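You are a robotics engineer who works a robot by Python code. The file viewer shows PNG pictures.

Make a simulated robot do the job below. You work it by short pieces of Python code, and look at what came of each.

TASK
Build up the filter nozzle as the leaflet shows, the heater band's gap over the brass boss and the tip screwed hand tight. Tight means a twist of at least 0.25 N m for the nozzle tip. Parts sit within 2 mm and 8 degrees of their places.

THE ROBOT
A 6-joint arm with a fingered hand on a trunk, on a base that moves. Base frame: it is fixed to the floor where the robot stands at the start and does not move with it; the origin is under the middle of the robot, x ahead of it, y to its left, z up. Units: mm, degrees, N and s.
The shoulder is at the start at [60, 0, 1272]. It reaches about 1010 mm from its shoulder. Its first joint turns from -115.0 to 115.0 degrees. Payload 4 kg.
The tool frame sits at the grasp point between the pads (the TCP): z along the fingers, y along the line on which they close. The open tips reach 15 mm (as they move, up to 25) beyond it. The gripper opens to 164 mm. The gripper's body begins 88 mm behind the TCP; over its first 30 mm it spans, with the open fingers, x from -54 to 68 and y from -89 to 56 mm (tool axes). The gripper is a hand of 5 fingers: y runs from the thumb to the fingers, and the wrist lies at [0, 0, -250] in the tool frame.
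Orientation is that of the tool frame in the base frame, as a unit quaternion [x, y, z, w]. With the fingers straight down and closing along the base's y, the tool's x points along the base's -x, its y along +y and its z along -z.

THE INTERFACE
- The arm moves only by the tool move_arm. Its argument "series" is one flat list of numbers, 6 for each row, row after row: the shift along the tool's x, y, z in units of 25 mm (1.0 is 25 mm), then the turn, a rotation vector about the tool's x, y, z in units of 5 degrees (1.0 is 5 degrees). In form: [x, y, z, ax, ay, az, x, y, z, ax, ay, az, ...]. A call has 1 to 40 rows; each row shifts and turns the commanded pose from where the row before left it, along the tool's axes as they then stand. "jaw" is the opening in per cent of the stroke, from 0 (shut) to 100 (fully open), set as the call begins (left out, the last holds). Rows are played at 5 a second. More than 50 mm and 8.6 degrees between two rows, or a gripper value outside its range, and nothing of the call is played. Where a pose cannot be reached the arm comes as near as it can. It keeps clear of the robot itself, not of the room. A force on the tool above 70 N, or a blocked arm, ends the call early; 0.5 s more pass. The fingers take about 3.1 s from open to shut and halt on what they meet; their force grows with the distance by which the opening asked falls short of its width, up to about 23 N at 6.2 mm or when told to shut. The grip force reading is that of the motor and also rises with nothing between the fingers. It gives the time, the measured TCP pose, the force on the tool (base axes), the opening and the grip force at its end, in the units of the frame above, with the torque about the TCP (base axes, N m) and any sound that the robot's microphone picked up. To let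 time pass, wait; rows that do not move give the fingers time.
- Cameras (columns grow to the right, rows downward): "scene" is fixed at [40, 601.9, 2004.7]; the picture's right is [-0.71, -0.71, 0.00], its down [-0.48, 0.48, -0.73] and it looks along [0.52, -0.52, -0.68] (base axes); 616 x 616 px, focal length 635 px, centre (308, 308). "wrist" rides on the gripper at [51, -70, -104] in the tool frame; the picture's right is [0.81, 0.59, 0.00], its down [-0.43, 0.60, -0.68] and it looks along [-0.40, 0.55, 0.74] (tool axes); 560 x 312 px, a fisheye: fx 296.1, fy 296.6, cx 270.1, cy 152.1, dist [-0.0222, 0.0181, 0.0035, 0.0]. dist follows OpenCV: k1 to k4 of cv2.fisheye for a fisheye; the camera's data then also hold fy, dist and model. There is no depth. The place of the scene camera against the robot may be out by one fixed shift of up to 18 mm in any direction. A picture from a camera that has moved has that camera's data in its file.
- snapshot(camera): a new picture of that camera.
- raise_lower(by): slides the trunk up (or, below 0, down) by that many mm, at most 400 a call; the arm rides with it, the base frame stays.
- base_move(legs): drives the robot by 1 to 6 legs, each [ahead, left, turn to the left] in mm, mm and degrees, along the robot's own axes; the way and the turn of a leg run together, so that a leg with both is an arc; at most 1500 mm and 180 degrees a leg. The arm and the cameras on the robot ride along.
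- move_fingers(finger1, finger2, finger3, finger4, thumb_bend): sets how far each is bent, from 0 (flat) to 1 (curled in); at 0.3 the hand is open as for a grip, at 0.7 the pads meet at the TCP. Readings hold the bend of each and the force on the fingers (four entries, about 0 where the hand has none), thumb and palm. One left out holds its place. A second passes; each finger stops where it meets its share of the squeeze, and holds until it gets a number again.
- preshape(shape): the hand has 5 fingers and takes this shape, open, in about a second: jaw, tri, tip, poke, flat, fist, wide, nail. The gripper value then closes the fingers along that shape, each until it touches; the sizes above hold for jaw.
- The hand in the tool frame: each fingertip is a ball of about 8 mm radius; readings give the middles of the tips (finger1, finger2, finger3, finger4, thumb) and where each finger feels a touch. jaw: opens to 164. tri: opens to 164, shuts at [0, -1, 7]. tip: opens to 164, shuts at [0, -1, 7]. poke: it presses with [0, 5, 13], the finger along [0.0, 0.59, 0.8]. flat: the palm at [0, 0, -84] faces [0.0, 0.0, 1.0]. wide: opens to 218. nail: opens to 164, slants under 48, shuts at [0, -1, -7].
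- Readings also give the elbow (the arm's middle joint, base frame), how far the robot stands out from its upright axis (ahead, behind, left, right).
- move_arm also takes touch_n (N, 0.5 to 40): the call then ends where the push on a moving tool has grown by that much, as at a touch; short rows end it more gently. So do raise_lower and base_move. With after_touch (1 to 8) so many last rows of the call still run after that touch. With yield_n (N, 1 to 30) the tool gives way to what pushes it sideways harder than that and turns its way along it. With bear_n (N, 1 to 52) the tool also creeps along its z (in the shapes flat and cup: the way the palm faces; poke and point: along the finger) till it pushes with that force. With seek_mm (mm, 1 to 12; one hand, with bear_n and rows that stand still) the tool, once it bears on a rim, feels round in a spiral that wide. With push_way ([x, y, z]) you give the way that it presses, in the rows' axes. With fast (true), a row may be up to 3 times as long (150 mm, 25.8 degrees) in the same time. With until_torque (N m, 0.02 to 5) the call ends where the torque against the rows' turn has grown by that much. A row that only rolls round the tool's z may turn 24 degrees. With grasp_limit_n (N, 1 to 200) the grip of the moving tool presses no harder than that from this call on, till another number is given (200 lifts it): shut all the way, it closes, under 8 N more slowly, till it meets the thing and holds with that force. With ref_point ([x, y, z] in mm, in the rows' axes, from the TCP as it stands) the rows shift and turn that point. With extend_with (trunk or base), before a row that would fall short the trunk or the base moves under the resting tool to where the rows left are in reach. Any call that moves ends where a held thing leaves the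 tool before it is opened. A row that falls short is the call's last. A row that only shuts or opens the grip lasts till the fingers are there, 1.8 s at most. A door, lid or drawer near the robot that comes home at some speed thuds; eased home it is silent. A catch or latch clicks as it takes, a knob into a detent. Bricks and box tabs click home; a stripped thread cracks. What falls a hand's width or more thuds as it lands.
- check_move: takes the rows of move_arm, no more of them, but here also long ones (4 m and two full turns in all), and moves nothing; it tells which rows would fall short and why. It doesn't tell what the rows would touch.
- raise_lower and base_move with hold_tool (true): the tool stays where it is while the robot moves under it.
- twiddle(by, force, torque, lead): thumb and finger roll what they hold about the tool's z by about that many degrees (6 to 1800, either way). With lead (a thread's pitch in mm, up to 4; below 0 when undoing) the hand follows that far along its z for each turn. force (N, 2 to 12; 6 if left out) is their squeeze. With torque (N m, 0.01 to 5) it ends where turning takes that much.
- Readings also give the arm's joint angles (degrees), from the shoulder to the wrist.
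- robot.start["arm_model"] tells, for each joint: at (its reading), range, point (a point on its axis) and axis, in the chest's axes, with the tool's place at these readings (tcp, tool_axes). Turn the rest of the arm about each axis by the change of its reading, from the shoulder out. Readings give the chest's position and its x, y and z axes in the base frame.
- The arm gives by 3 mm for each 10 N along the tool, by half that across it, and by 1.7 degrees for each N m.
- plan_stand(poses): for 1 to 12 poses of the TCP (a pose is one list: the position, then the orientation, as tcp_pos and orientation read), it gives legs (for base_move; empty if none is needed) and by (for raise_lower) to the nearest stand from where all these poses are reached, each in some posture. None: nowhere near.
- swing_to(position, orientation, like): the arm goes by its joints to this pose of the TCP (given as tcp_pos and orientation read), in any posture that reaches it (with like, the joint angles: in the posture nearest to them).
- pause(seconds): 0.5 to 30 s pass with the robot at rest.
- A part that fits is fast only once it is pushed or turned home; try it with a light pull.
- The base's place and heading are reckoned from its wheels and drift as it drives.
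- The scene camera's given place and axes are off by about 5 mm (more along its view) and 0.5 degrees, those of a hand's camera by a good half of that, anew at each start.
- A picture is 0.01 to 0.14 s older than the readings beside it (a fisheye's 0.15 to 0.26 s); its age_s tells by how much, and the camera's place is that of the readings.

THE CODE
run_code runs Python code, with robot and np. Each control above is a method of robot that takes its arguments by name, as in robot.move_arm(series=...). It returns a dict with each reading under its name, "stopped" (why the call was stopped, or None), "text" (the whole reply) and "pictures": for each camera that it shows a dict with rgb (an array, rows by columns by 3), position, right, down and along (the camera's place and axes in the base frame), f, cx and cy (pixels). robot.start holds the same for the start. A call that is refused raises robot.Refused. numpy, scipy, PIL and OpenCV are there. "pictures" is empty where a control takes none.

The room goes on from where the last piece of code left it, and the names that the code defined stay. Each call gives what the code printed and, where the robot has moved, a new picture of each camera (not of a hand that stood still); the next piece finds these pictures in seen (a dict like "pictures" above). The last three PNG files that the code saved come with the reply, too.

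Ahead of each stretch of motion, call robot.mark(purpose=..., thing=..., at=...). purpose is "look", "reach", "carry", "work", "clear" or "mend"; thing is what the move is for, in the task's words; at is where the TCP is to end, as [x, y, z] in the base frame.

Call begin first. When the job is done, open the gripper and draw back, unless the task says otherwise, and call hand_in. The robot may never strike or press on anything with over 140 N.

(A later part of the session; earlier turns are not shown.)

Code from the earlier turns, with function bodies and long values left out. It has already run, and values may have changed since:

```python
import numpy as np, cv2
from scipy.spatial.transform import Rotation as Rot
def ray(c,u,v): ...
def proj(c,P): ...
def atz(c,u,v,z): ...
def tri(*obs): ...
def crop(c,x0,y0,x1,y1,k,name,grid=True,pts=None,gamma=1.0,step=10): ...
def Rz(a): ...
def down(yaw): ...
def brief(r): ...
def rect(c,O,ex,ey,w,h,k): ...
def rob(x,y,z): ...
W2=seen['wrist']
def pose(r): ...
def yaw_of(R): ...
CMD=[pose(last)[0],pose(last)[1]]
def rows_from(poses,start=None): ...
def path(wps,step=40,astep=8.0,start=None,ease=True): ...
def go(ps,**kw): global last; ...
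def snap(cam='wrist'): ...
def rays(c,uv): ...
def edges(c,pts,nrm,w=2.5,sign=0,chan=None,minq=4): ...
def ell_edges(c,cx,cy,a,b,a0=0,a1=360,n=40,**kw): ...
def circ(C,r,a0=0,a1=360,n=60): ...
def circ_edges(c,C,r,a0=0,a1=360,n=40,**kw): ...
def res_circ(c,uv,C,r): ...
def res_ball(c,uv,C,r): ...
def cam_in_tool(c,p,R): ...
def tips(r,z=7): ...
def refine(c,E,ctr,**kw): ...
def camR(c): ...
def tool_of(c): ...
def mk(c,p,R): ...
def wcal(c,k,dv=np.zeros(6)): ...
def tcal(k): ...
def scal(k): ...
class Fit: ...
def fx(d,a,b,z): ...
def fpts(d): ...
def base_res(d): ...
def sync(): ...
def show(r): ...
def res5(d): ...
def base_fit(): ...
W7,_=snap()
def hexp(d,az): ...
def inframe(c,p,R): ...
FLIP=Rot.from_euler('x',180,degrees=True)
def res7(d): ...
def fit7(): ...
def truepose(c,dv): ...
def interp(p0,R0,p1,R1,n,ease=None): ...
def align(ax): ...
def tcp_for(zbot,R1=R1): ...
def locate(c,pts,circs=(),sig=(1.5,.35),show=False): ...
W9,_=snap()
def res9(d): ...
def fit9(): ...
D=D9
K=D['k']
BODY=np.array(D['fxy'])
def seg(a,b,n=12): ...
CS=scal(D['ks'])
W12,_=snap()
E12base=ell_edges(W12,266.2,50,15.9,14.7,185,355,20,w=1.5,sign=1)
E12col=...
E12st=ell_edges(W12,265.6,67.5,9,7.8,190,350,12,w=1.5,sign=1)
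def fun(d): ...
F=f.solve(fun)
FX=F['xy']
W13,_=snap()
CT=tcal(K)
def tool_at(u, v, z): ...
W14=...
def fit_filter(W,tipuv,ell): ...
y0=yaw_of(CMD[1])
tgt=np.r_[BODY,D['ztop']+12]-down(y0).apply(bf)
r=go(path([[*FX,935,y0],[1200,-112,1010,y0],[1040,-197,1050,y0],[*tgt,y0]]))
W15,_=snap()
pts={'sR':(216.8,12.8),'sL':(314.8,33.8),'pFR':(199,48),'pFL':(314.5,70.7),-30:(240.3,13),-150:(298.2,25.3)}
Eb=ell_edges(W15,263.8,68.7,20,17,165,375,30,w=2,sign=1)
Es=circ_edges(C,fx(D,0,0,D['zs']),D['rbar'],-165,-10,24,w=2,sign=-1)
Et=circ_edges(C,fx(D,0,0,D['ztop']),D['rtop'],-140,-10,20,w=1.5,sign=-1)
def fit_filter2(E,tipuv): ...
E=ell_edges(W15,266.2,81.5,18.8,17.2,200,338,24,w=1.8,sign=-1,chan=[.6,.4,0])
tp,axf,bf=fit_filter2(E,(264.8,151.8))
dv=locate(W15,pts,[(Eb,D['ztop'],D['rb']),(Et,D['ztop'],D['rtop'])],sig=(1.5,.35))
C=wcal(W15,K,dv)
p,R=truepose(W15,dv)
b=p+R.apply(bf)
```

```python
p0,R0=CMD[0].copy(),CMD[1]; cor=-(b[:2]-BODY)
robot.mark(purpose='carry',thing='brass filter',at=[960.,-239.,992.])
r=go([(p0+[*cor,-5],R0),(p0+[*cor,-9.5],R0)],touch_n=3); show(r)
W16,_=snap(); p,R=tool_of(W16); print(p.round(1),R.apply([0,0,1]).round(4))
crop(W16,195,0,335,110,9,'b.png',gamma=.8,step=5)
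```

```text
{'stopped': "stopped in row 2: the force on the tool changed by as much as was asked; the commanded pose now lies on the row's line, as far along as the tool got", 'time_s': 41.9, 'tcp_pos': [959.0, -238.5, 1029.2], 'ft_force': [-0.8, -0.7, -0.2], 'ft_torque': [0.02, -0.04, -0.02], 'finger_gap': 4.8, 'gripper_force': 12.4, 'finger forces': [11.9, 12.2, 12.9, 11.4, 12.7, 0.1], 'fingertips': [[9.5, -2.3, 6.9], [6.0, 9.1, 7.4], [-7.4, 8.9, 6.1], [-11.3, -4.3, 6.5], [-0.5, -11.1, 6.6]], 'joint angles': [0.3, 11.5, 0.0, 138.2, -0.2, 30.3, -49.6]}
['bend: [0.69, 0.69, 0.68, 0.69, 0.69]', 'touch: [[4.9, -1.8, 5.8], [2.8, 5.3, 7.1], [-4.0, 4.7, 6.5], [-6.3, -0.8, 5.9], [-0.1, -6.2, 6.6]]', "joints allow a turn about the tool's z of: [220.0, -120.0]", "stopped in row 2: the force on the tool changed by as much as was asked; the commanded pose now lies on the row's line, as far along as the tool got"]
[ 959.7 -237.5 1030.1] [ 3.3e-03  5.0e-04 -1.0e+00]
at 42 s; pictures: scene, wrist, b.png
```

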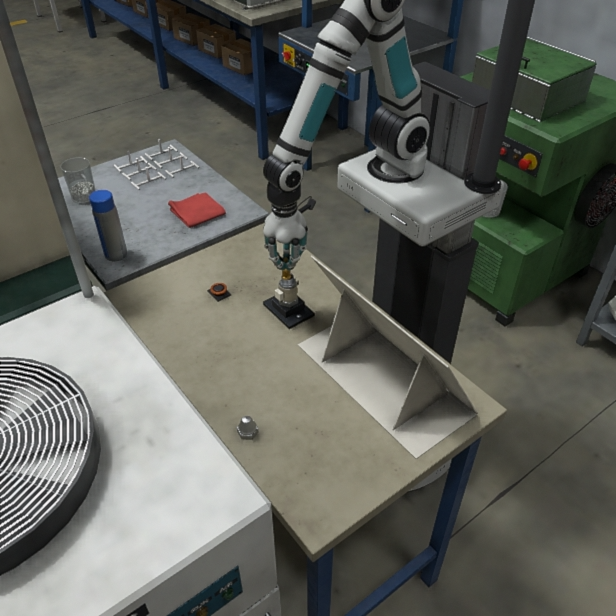

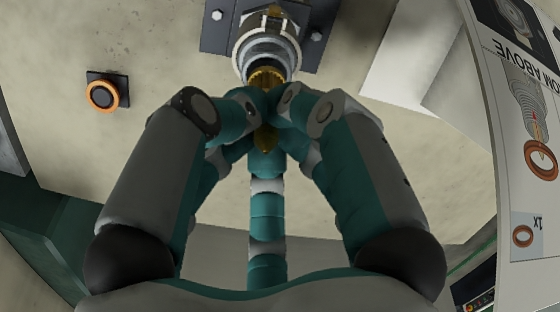

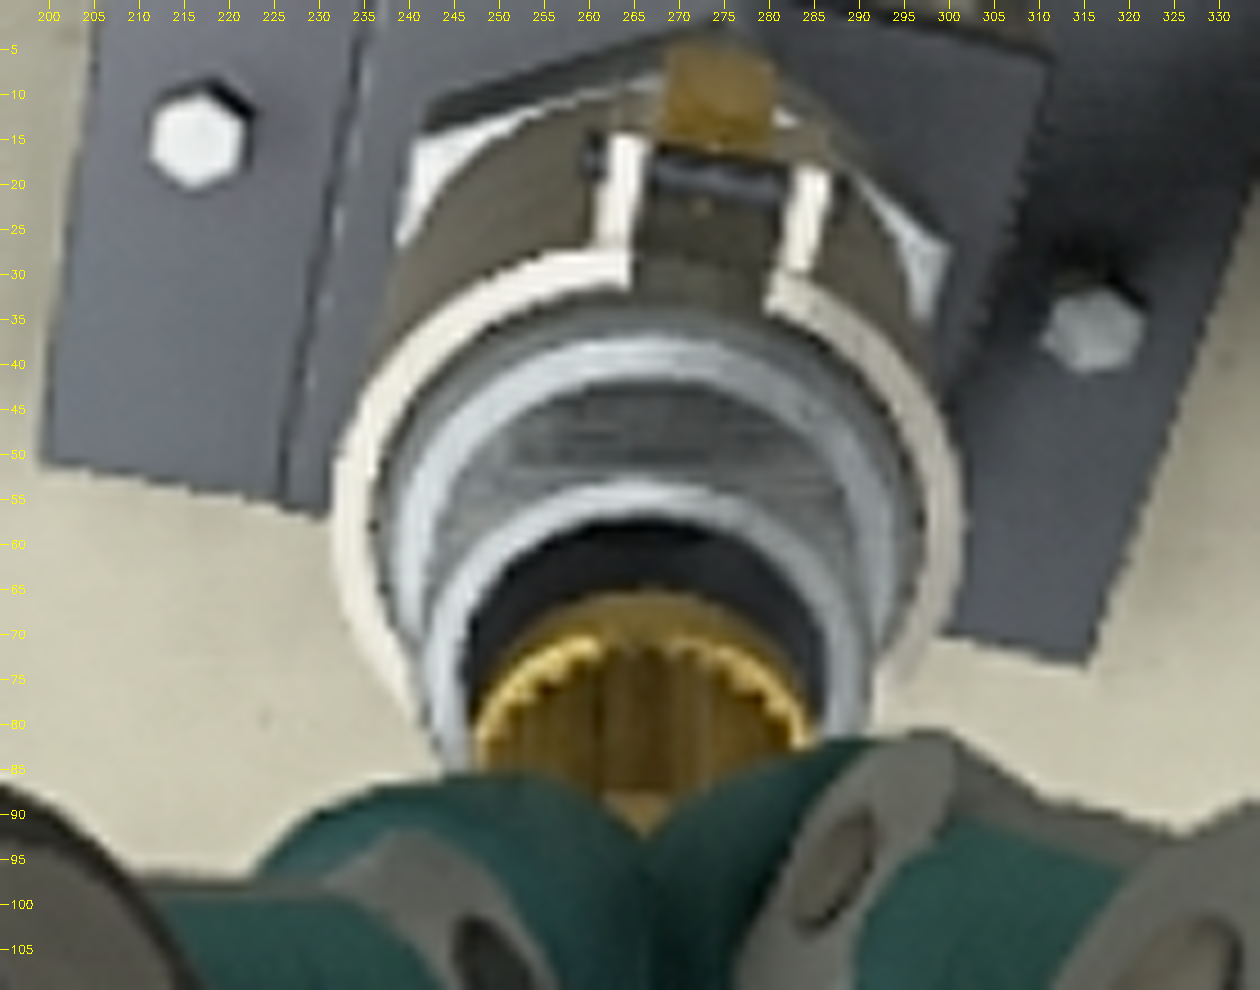

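```python
S16,_=snap('scene')
pts16={'sR':(216.3,14.8),'sL':(315.8,36.3),'pFR':(198.7,51),'pFL':(315.4,73.6),-30:(240.6,15.8),-150:(300.2,27.4),'bNL':(311.7,6.7)}
Eb16=ell_edges(W16,266,74.5,20.2,17.5,175,365,30,w=2,sign=1)
dv=locate(W16,pts16,[(Eb16,D['ztop'],D['rb'])],sig=(1.5,.35)); C=wcal(W16,K,dv)
E=ell_edges(W16,266,82.3,18.8,17.2,200,338,24,w=1.8,sign=-1,chan=[.6,.4,0])
crop(W16,240,120,295,165,14,'a.png',gamma=.7,step=5)
tp,axf,bf=fit_filter2(E,(264.8,151.8))
p,R=truepose(W16,dv); b=p+R.apply(bf); print('tool',p,'bottom-body',b-np.r_[BODY,D['ztop']],'axis',R.apply(axf))
crop(S16,272,255,304,295,26,'b.png',gamma=.7,step=5,pts=proj(CS,np.vstack([circ(fx(D,0,0,D['ztop']),D['rtop'],n=24),circ(b,11.8,45,225,n=16)])))
crop(S16,272,255,304,295,26,'c.png',gamma=.7,step=5)
```

```text
dv [-0.72  0.17 -0.01 -0.32  0.06 -0.04] +- [0.16 0.34 0.67 0.11 0.1  0.17]
rms [0.85, 0.27]
tip [ -0.74   0.16 -10.9 ] +- [0.34 0.41 0.58]
t [-0.4   0.49] +- [0.39 0.38]
rc 11.77 +- 0.16
rms [0.87, 0.07, 0.16]
tool [ 959.01143235 -237.31047128 1030.10845502] bottom-body [-0.75864092  2.08068672  6.33922523] axis [-0.00874458 -0.00539653 -0.9999472 ]
at 42 s; pictures: a.png, b.png, c.png
```

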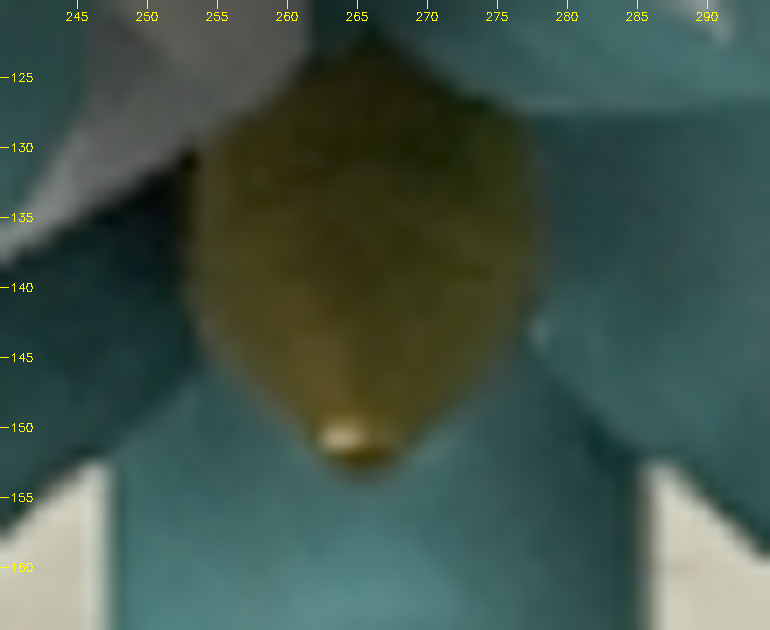

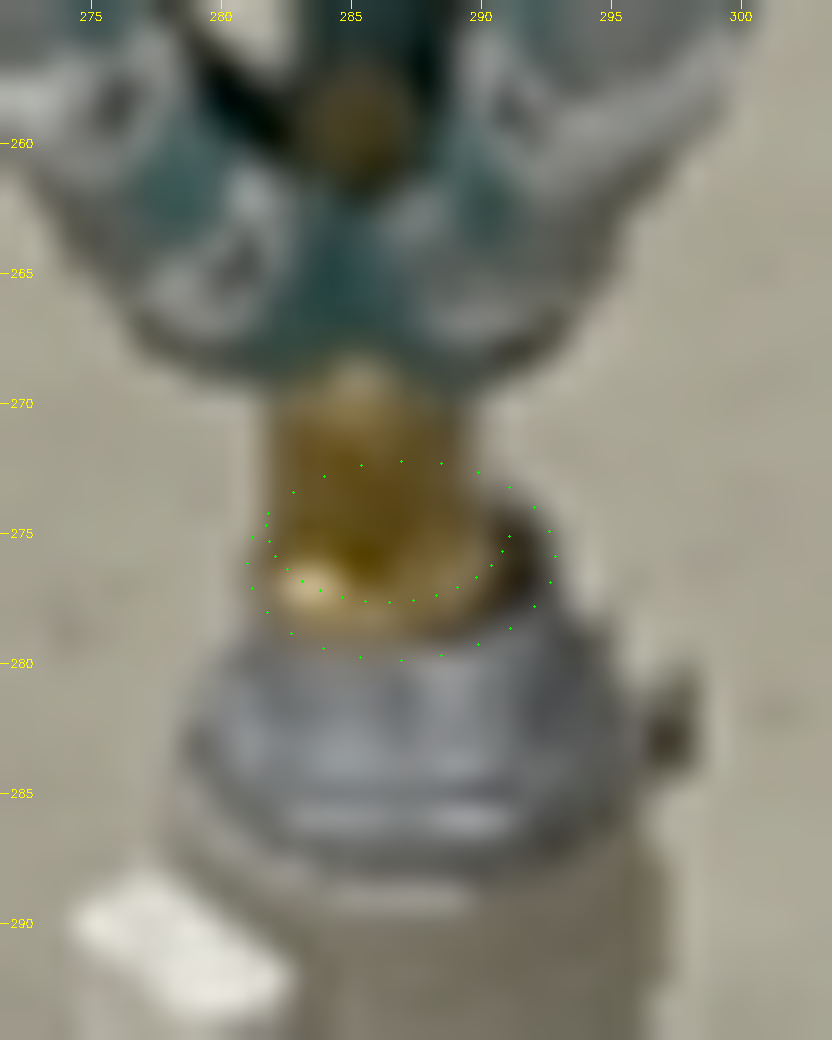

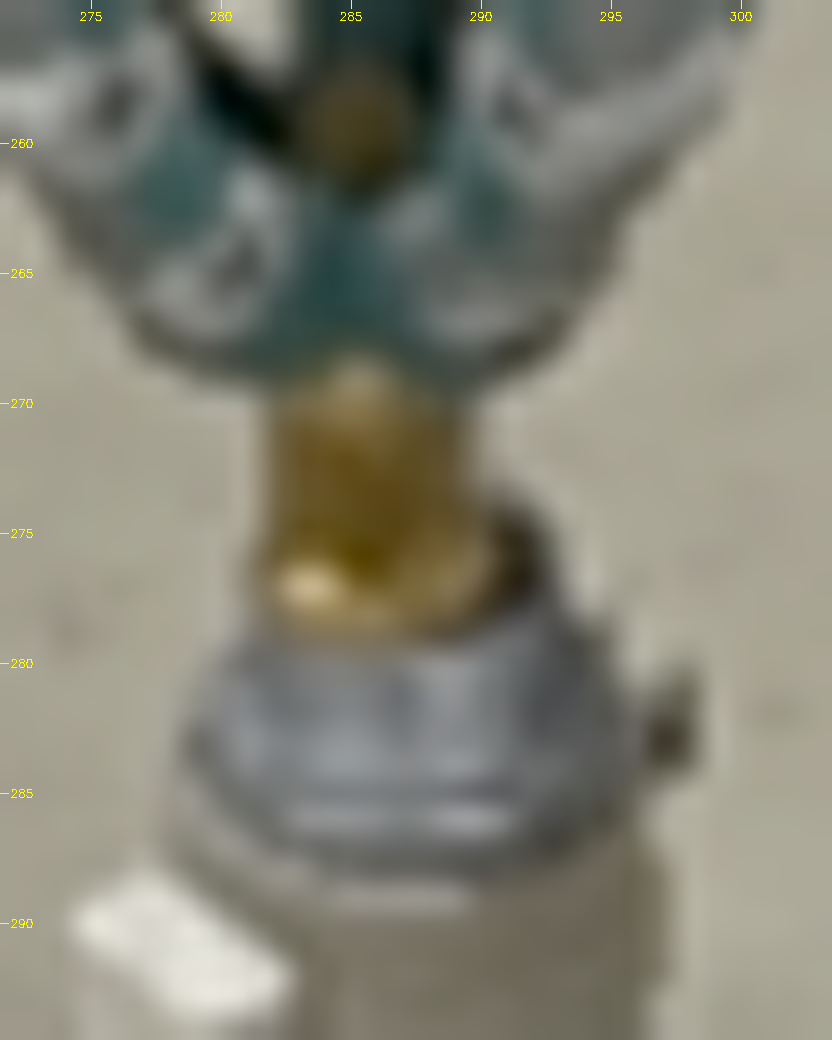

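```python
E13base=ell_edges(W13,267.3,76,19.5,17.2,205,330,20,w=2,sign=1)
E13col=np.vstack([ell_edges(W13,266.8,102.5,21.8,18,130,175,6,w=1.5,sign=1),ell_edges(W13,266.8,102.5,21.8,18,5,50,6,w=1.5,sign=1)])
E13st=ell_edges(W13,267,103.5,11,8.5,215,325,8,w=1.5,sign=1,minq=2)
E9base=edges(W9,np.array([(33,170.8),(36,170.2),(39,171),(42,173),(44.5,176),(46,179)]),np.array([(-.4,-1),(0,-1),(.4,-1),(.7,-.7),(1,-.6),(1,-.2)]),w=1.5,sign=1)
E7base=edges(W7,np.array([(49.5,124.8),(52,123.8),(55,124.4),(58,126.5),(60,129.5),(60.7,132)]),np.array([(-.6,-1),(0,-1),(.4,-1),(.7,-.7),(1,-.5),(1,0)]),w=1.5,sign=1)
E2base=ell_edges(W2,191,124.5,6.3,5.2,215,350,8,w=1.5,sign=1)
f=Fit(); f.add('xy',[1249.5,-86.5]);f.add('ztip',920);f.add('zc',888);f.add('rc',11.8);f.add('rs',6);f.add('T',858)
for n in ('12','13'): f.add('d'+n,np.zeros(6),[1.2,1.2,1.2,.2,.2,.2])
for n in ('2','7','9'): f.add('r'+n,np.zeros(3),.3)
def fun(d):
    Ca=wcal(W12,K,d['d12']);Cb=wcal(W13,K,d['d13']);tp=np.r_[d['xy'],d['ztip']];co=np.r_[d['xy'],d['zc']];ba=np.r_[d['xy'],d['T']]
    o=[res_circ(Ca,E12base,ba,d['rc'])/.6,res_circ(Ca,E12col,co,d['rc'])/.6,res_circ(Ca,E12st,co,d['rs'])/.6,(proj(Ca,tp)-[265,90.7])/.5,
       res_circ(Cb,E13base,ba,d['rc'])/.6,res_circ(Cb,E13col,co,d['rc'])/.6,res_circ(Cb,E13st,co,d['rs'])/.8,(proj(Cb,tp)-[266.2,142.7])/.5]
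    for n,W,Eb_,t_,c_ in [('2',W2,E2base,(184.3,146.5),(187.8,134.3)),('7',W7,E7base,(32.9,160.3),(44.3,144.3)),('9',W9,E9base,(17.4,215.2),(28.8,194.8))]:
        C=wcal(W,K,D['dW'+n]+np.r_[0,0,0,d['r'+n]]); o+=[res_circ(C,Eb_,ba,d['rc'])/.5,(proj(C,tp)-t_)/.4,(proj(C,co)-c_)/.7]
    return o
F2=f.solve(fun); print('length',F2['ztip']-F2['T'])
p13,R13=truepose(W13,F2['d13']); print('in hand at W13',R13.inv().apply(np.r_[F2['xy'],F2['ztip']]-p13),R13.inv().apply(np.r_[F2['xy'],F2['T']]-p13))
crop(W9,8,160,60,225,14,'a.png',gamma=.8,step=5,pts=E9base)
crop(W13,235,50,300,150,10,'b.png',gamma=.8,step=5,pts=np.vstack([E13base,E13col,E13st]))
```

```text
xy [1250.96  -85.23] +- [0.89 1.12]
ztip 917.57 +- 1.19
zc 885.32 +- 1.41
rc 12.03 +- 0.16
rs 5.47 +- 0.17
T 855.23 +- 1.46
d12 [ 0.49  0.08  0.07 -0.1  -0.02 -0.  ] +- [0.9  0.83 0.97 0.19 0.17 0.2 ]
d13 [-1.32 -0.12  0.21  0.1   0.02  0.  ] +- [0.9  0.82 0.85 0.2  0.17 0.2 ]
r2 [-0.22 -0.22 -0.2 ] +- [0.12 0.25 0.27]
r7 [-0.06 -0.03  0.4 ] +- [0.26 0.2  0.2 ]
r9 [ 0.04 -0.06 -0.23] +- [0.26 0.21 0.17]
rms [0.71, 0.47, 0.84, 0.53, 0.27, 0.35, 0.67, 0.49, 0.28, 0.53, 0.2, 0.55, 1.26, 0.19, 0.27, 0.27, 0.27]
length 62.3411590214223
in hand at W13 [-0.38570053  0.8876095  -4.41979347] [-3.63929268e-02  8.84407245e-01  5.79203868e+01]
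at 42 s; pictures: a.png, b.png
```

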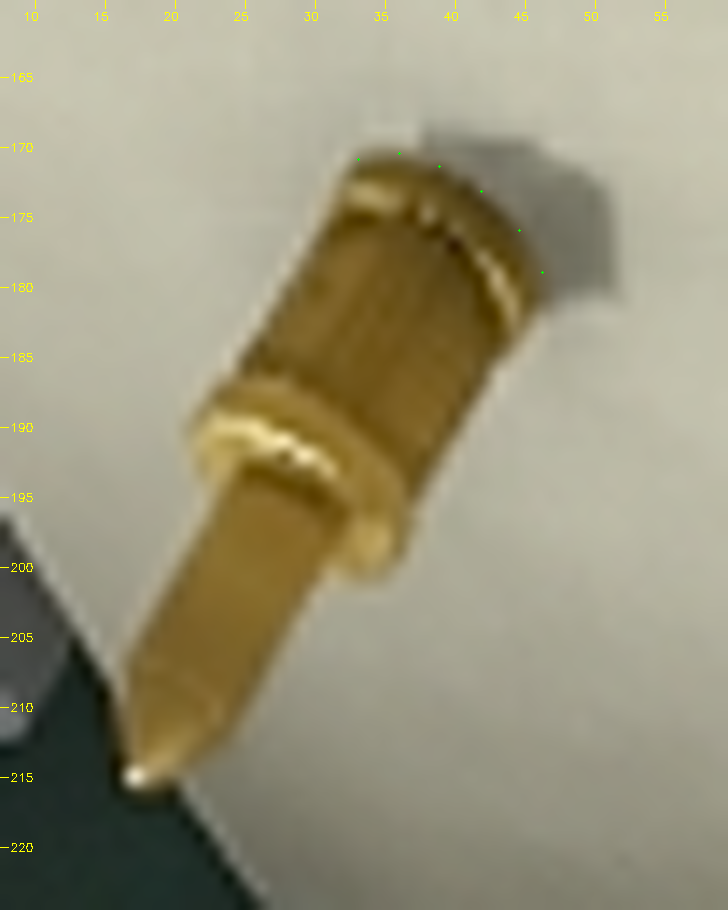

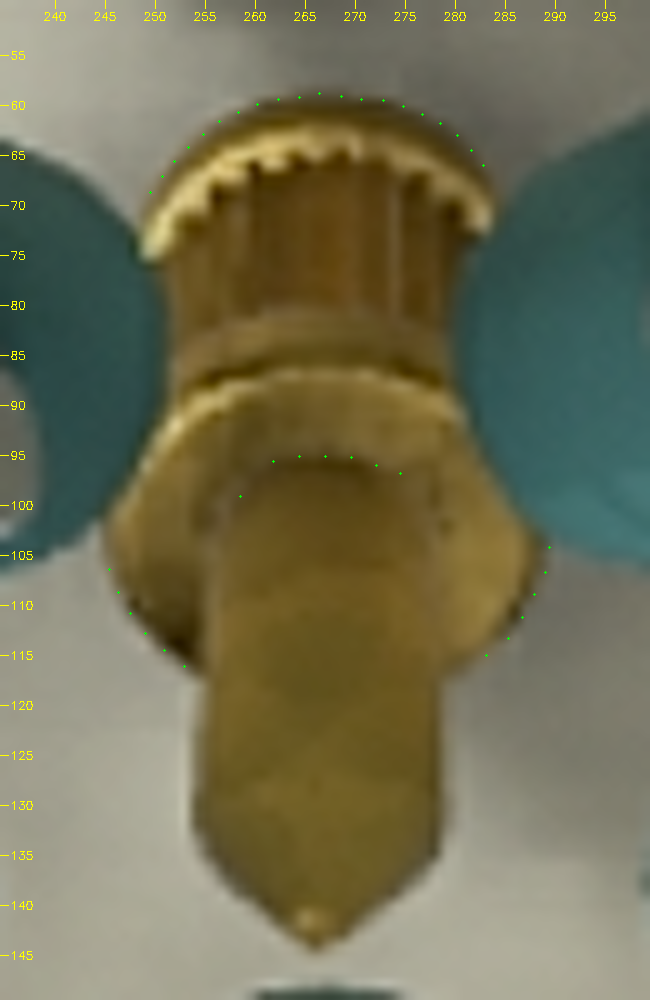

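```python
robot.mark(purpose='mend',thing='brass filter',at=[959.5,-242.,1030.])
p0,R0=CMD[0].copy(),down(y0); CMD[1]=R0
r=go([(p0+[0.2,-1.5,1.2],R0),(p0+[0.4,-4.4,1.2],R0)]); show(r)
W17,_=snap(); p,R=tool_of(W17); print(p.round(1),R.apply([0,0,1]).round(4))
S17,_=snap('scene')
crop(W17,215,20,320,110,11,'a.png',gamma=.8,step=5)
crop(S17,272,255,304,295,26,'b.png',gamma=.7,step=5,pts=proj(CS,circ(fx(D,0,0,D['ztop']),D['rtop'],n=24)))
```

```text
{'stopped': None, 'time_s': 43.2, 'tcp_pos': [961.0, -242.9, 1032.7], 'ft_force': [-0.8, -0.4, -0.5], 'ft_torque': [-0.01, -0.04, -0.01], 'finger_gap': 5.5, 'gripper_force': 12.2, 'finger forces': [11.4, 12.3, 12.6, 11.6, 13.1, 0.0], 'fingertips': [[9.5, -2.3, 6.9], [6.0, 9.1, 7.4], [-6.5, 9.2, 7.1], [-11.3, -4.3, 6.5], [0.0, -10.1, 6.9]], 'joint angles': [0.8, 10.6, 0.0, 139.0, -0.2, 30.3, -50.1]}
['bend: [0.69, 0.69, 0.68, 0.69, 0.69]', 'touch: [[5.4, -1.6, 6.5], [3.0, 5.1, 6.7], [-4.7, 4.6, 5.3], [-6.4, -1.2, 6.1], [-1.2, -4.7, 6.9]]', "joints allow a turn about the tool's z of: [220.0, -120.0]"]
[ 961.5 -242.3 1033.2] [ 2.4e-03  4.0e-04 -1.0e+00]
at 43 s; pictures: scene, wrist, a.png, b.png
```

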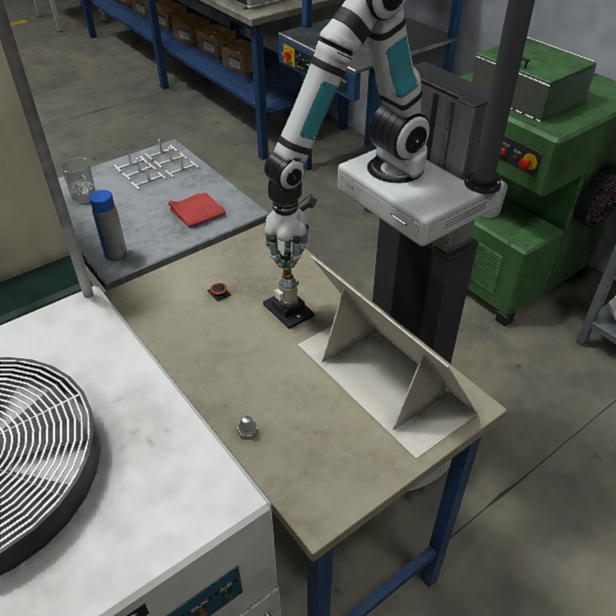

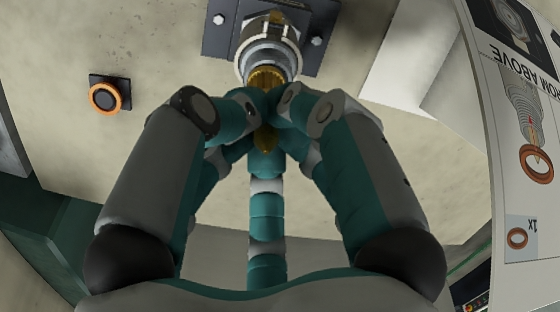

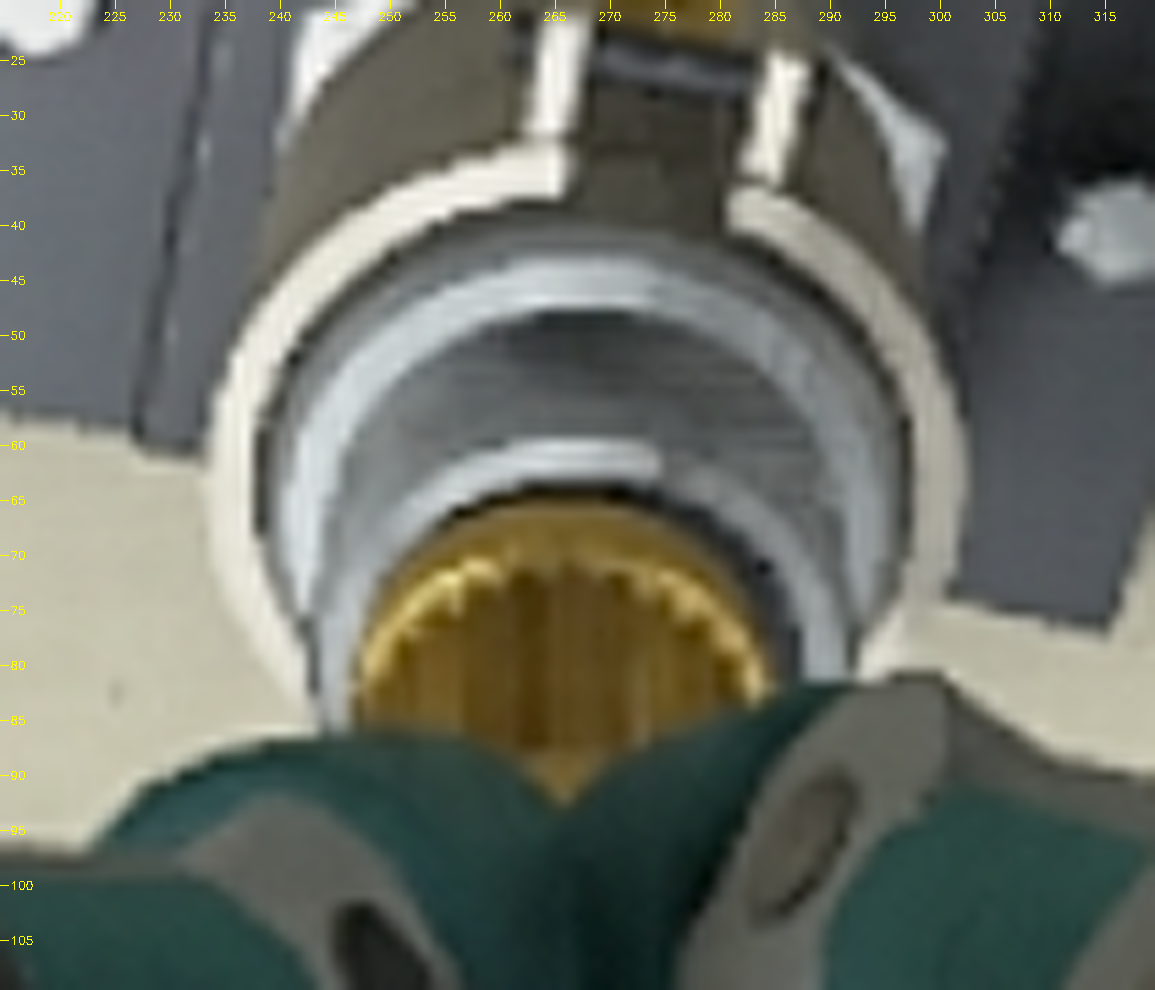

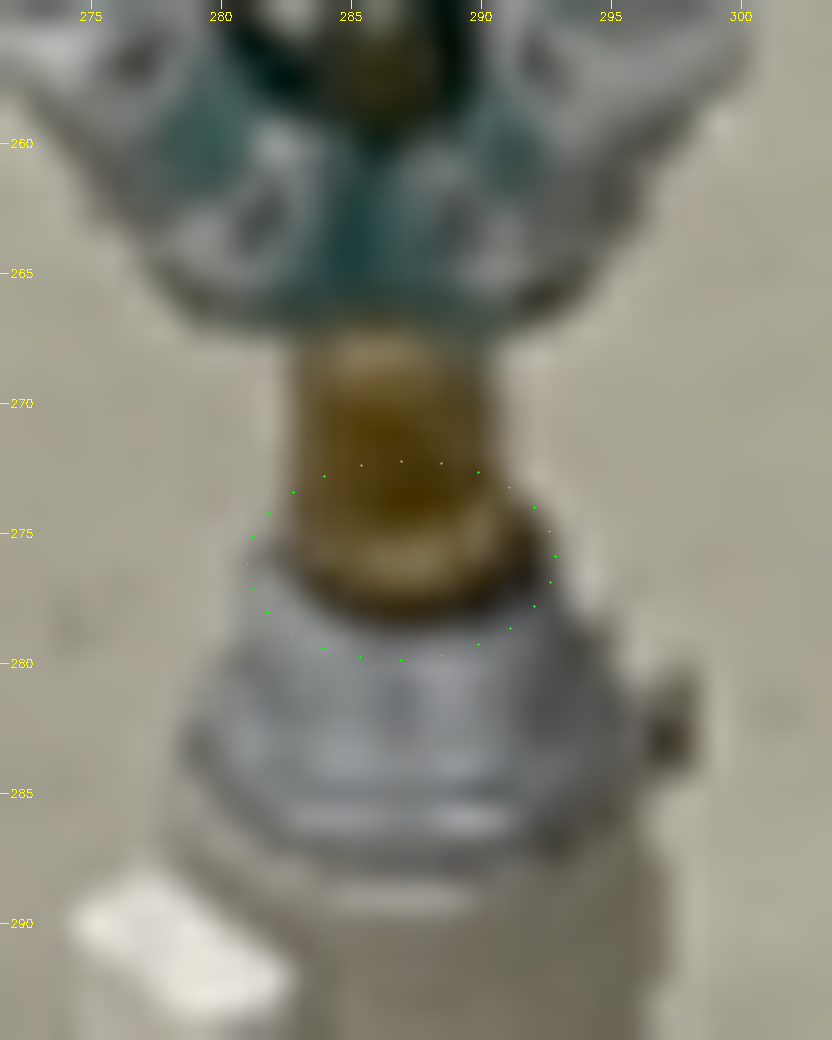

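```python
robot.mark(purpose='carry',thing='brass filter',at=[960.,-241.,995.])
p0,R0=CMD[0].copy(),CMD[1]; print(p0)
ps=[(p0+[-1.2,0.6,-dz],R0) for dz in (1.5,4,7,11,16,21,26,30,33,35.5)]
r=go(ps,touch_n=5); show(r)
W18,_=snap(); p,R=tool_of(W18); print(p.round(1),R.apply([0,0,1]).round(4))
crop(W18,195,20,340,170,7,'a.png',gamma=.8,step=5)
```

```text
[ 959.4 -242.9 1030.4]
{'stopped': "stopped in row 10: the force on the tool changed by as much as was asked; the commanded pose now lies on the row's line, as far along as the tool got", 'time_s': 45.7, 'tcp_pos': [961.1, -243.2, 999.9], 'ft_force': [-2.3, 0.9, -1.1], 'ft_torque': [-0.01, 0.03, 0.01], 'finger_gap': 5.4, 'gripper_force': 12.0, 'finger forces': [10.4, 13.2, 13.2, 10.5, 11.7, 0.0], 'fingertips': [[9.5, -2.3, 6.9], [6.0, 9.1, 7.4], [-6.7, 10.0, 7.1], [-11.4, -3.6, 5.5], [0.0, -10.1, 6.9]], 'joint angles': [0.8, 15.9, 0.0, 138.9, 0.0, 25.2, -50.3]}
['bend: [0.69, 0.68, 0.68, 0.68, 0.69]', 'touch: [[4.8, -0.9, 6.6], [2.8, 4.3, 6.5], [-5.2, 5.3, 6.9], [-6.4, -1.4, 6.4], [-1.1, -5.0, 6.6]]', "joints allow a turn about the tool's z of: [220.0, -120.0]", "stopped in row 10: the force on the tool changed by as much as was asked; the commanded pose now lies on the row's line, as far along as the tool got"]
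[ 961.5 -242.2 1001.3] [-3.e-04  0.e+00 -1.e+00]
at 46 s; pictures: scene, wrist, a.png
```

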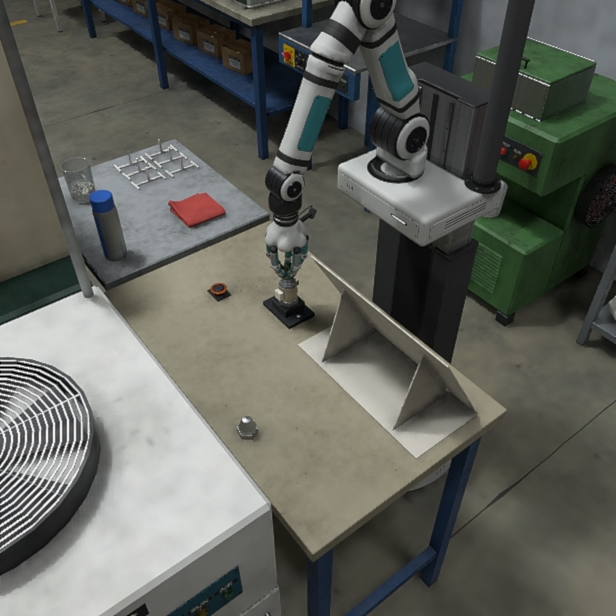

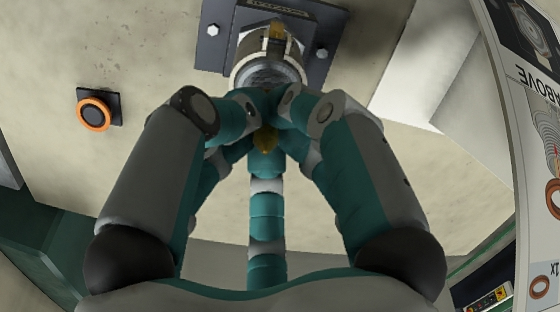

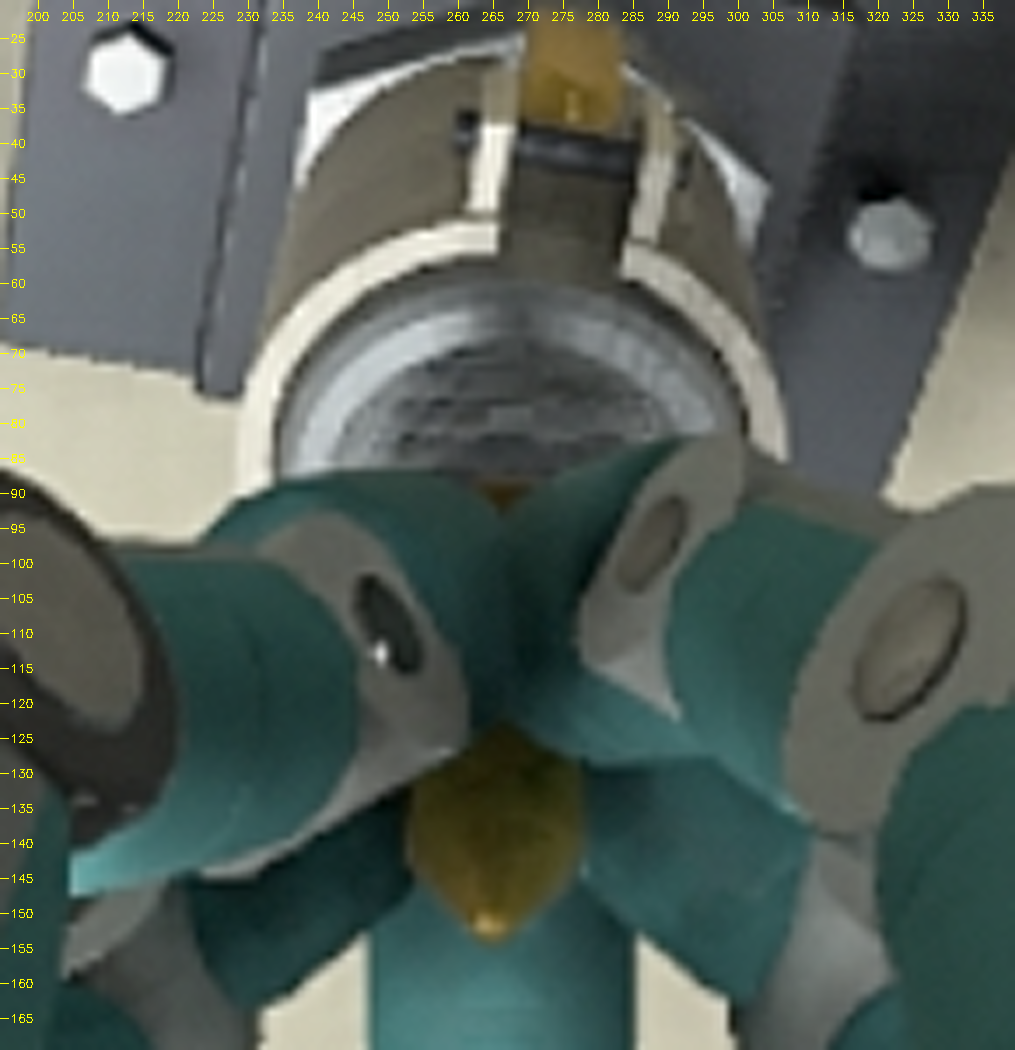

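```python
p0,R0=CMD[0].copy(),CMD[1]
ps=[(p0+[-1.2,0.5,-dz],R0) for dz in (0.5,2.5,4.5,6.5,8)]
r=go(ps,touch_n=5); show(r)
W19,_=snap(); p,R=tool_of(W19); print(p.round(1),R.apply([0,0,1]).round(4))
crop(W19,195,20,340,170,7,'a.png',gamma=.8,step=5)
```

```text
{'stopped': None, 'time_s': 47.0, 'tcp_pos': [961.3, -243.8, 994.1], 'ft_force': [-1.3, -0.1, 1.4], 'ft_torque': [0.0, -0.02, 0.0], 'finger_gap': 5.5, 'gripper_force': 11.8, 'finger forces': [10.0, 12.7, 13.5, 11.1, 14.9, 0.0], 'fingertips': [[9.5, -2.3, 6.9], [6.0, 9.1, 7.4], [-6.7, 10.0, 7.1], [-11.4, -3.6, 5.5], [0.0, -9.2, 6.5]], 'joint angles': [0.6, 17.2, 0.0, 138.8, -0.2, 24.0, -49.8]}
['bend: [0.69, 0.68, 0.68, 0.68, 0.69]', 'touch: [[5.5, -1.6, 7.6], [3.2, 5.6, 7.1], [-4.6, 4.6, 7.7], [-7.1, -1.1, 6.2], [0.8, -6.1, 8.3]]', "joints allow a turn about the tool's z of: [220.0, -120.0]"]
[ 960.  -241.7  993.6] [ 2.e-03 -8.e-04 -1.e+00]
at 47 s; pictures: scene, wrist, a.png
```

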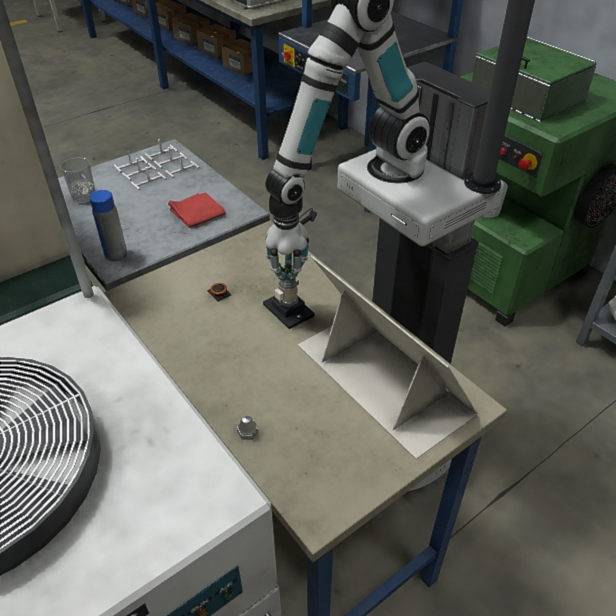

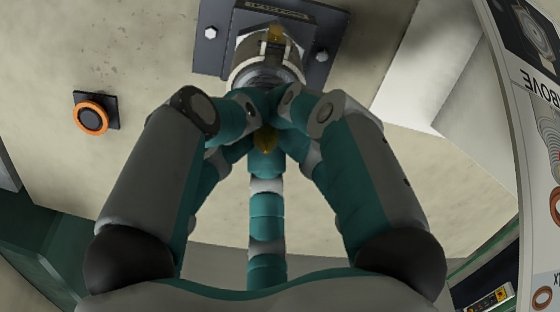

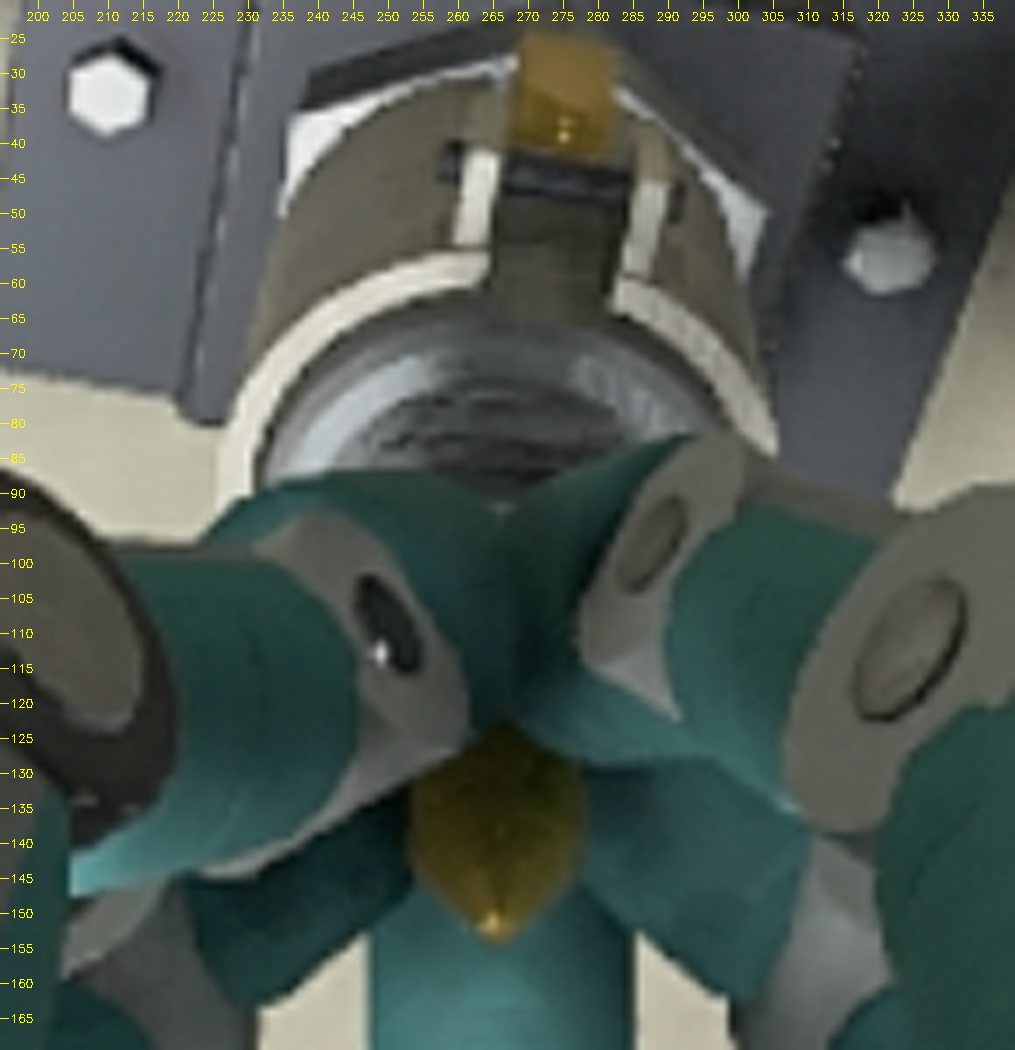

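```python
p0,R0=CMD[0].copy(),CMD[1]
robot.mark(purpose='clear',thing='brass filter',at=[float(p0[0]),float(p0[1]),1030.])
r=go([(p0,R0),(p0,R0),(p0+[0,0,3],R0),(p0+[0,0,12],R0),(p0+[0,0,26],R0),(p0+[0,0,38],R0)],jaw=44); show(r)
W20,_=snap(); S20,_=snap('scene')
crop(W20,195,0,340,150,7,'a.png',gamma=.8,step=5)
```

```text
{'stopped': None, 'time_s': 50.3, 'tcp_pos': [959.1, -242.7, 1029.8], 'ft_force': [-0.6, -0.1, 0.6], 'ft_torque': [0.02, 0.04, 0.01], 'finger_gap': 70.2, 'gripper_force': 0.0, 'finger forces': [0.0, 0.0, 0.0, 0.0, 0.0, 0.0], 'fingertips': [[42.5, -13.8, 6.8], [26.2, 34.7, 7.6], [-26.2, 34.2, 6.9], [-42.0, -14.7, 7.5], [0.3, -44.0, 6.5]], 'joint angles': [0.4, 10.8, 0.0, 139.0, -0.2, 30.1, -49.7]}
['bend: [0.52, 0.53, 0.53, 0.52, 0.53]', "joints allow a turn about the tool's z of: [220.0, -120.0]"]
at 50 s; pictures: scene, wrist, a.png
```

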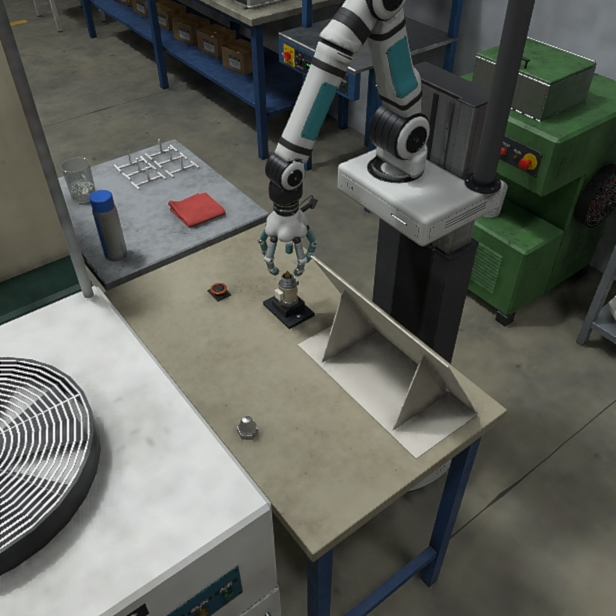

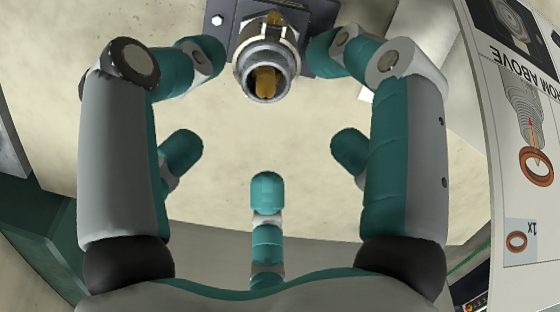

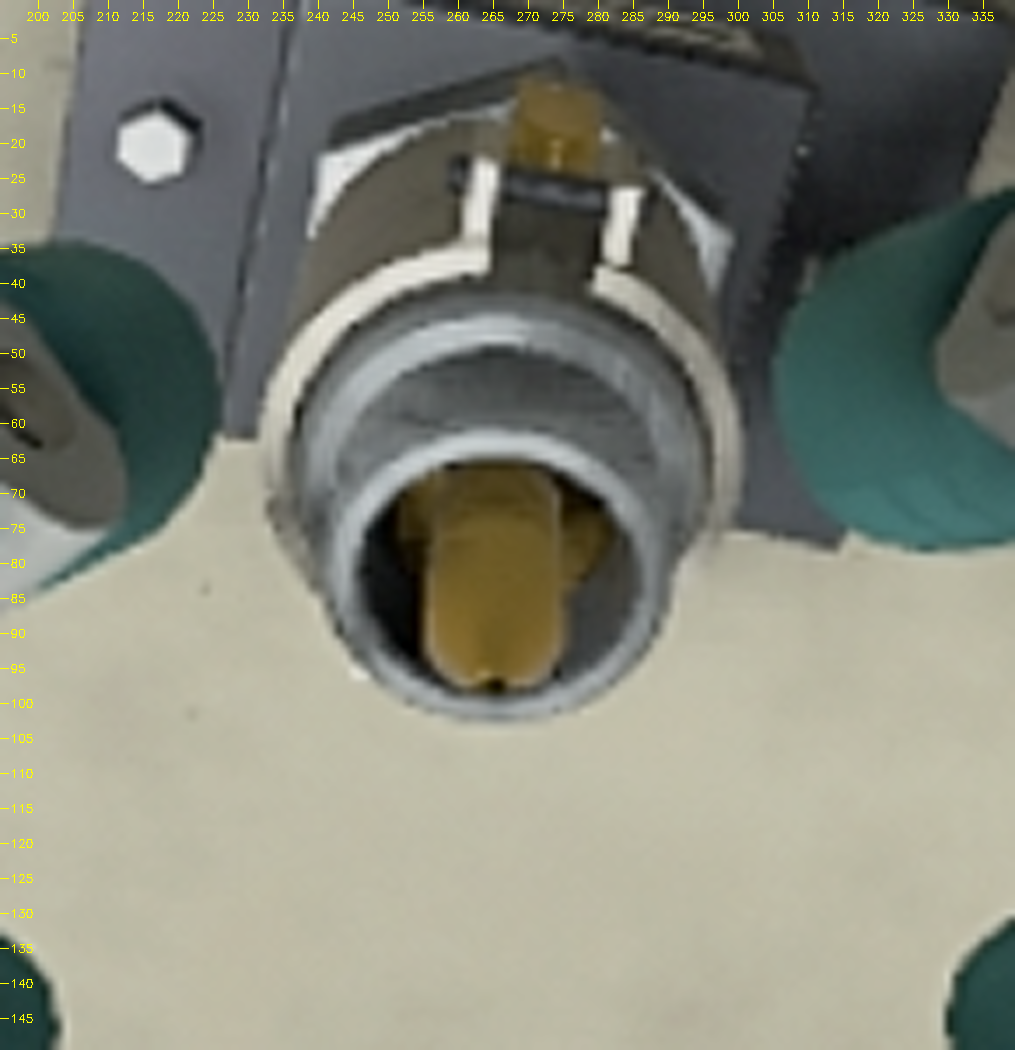

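```python
robot.mark(purpose='reach',thing='sealing ring',at=[1143.7,-157.3,920])
r=go(path([[1030,-210,1025,y0],[1120,-168,975,y0],[1143.7,-157.3,920,y0]])); show(r)
W21,_=snap(); p,R=tool_of(W21); print(p.round(1),R.apply([0,0,1]).round(4))
crop(W21,205,15,330,135,9,'a.png',gamma=.7,step=5)
```

```text
{'stopped': None, 'time_s': 53.0, 'tcp_pos': [1142.7, -157.6, 922.0], 'ft_force': [-0.5, 0.6, -0.1], 'ft_torque': [-0.02, 0.0, -0.04], 'finger_gap': 70.5, 'gripper_force': 0.1, 'finger forces': [0.1, 0.1, 0.1, 0.0, 0.1, 0.0], 'fingertips': [[42.5, -13.8, 6.8], [26.2, 34.7, 7.6], [-26.2, 34.2, 6.9], [-42.0, -14.7, 7.5], [0.3, -44.0, 6.5]], 'joint angles': [20.4, 41.2, 0.0, 110.8, -0.2, 27.9, -69.7]}
['bend: [0.52, 0.53, 0.53, 0.52, 0.53]', "joints allow a turn about the tool's z of: [240.0, -100.0]"]
[1142.8 -155.9  922.1] [ 0.0014  0.001  -1.    ]
at 53 s; pictures: scene, wrist, a.png
```

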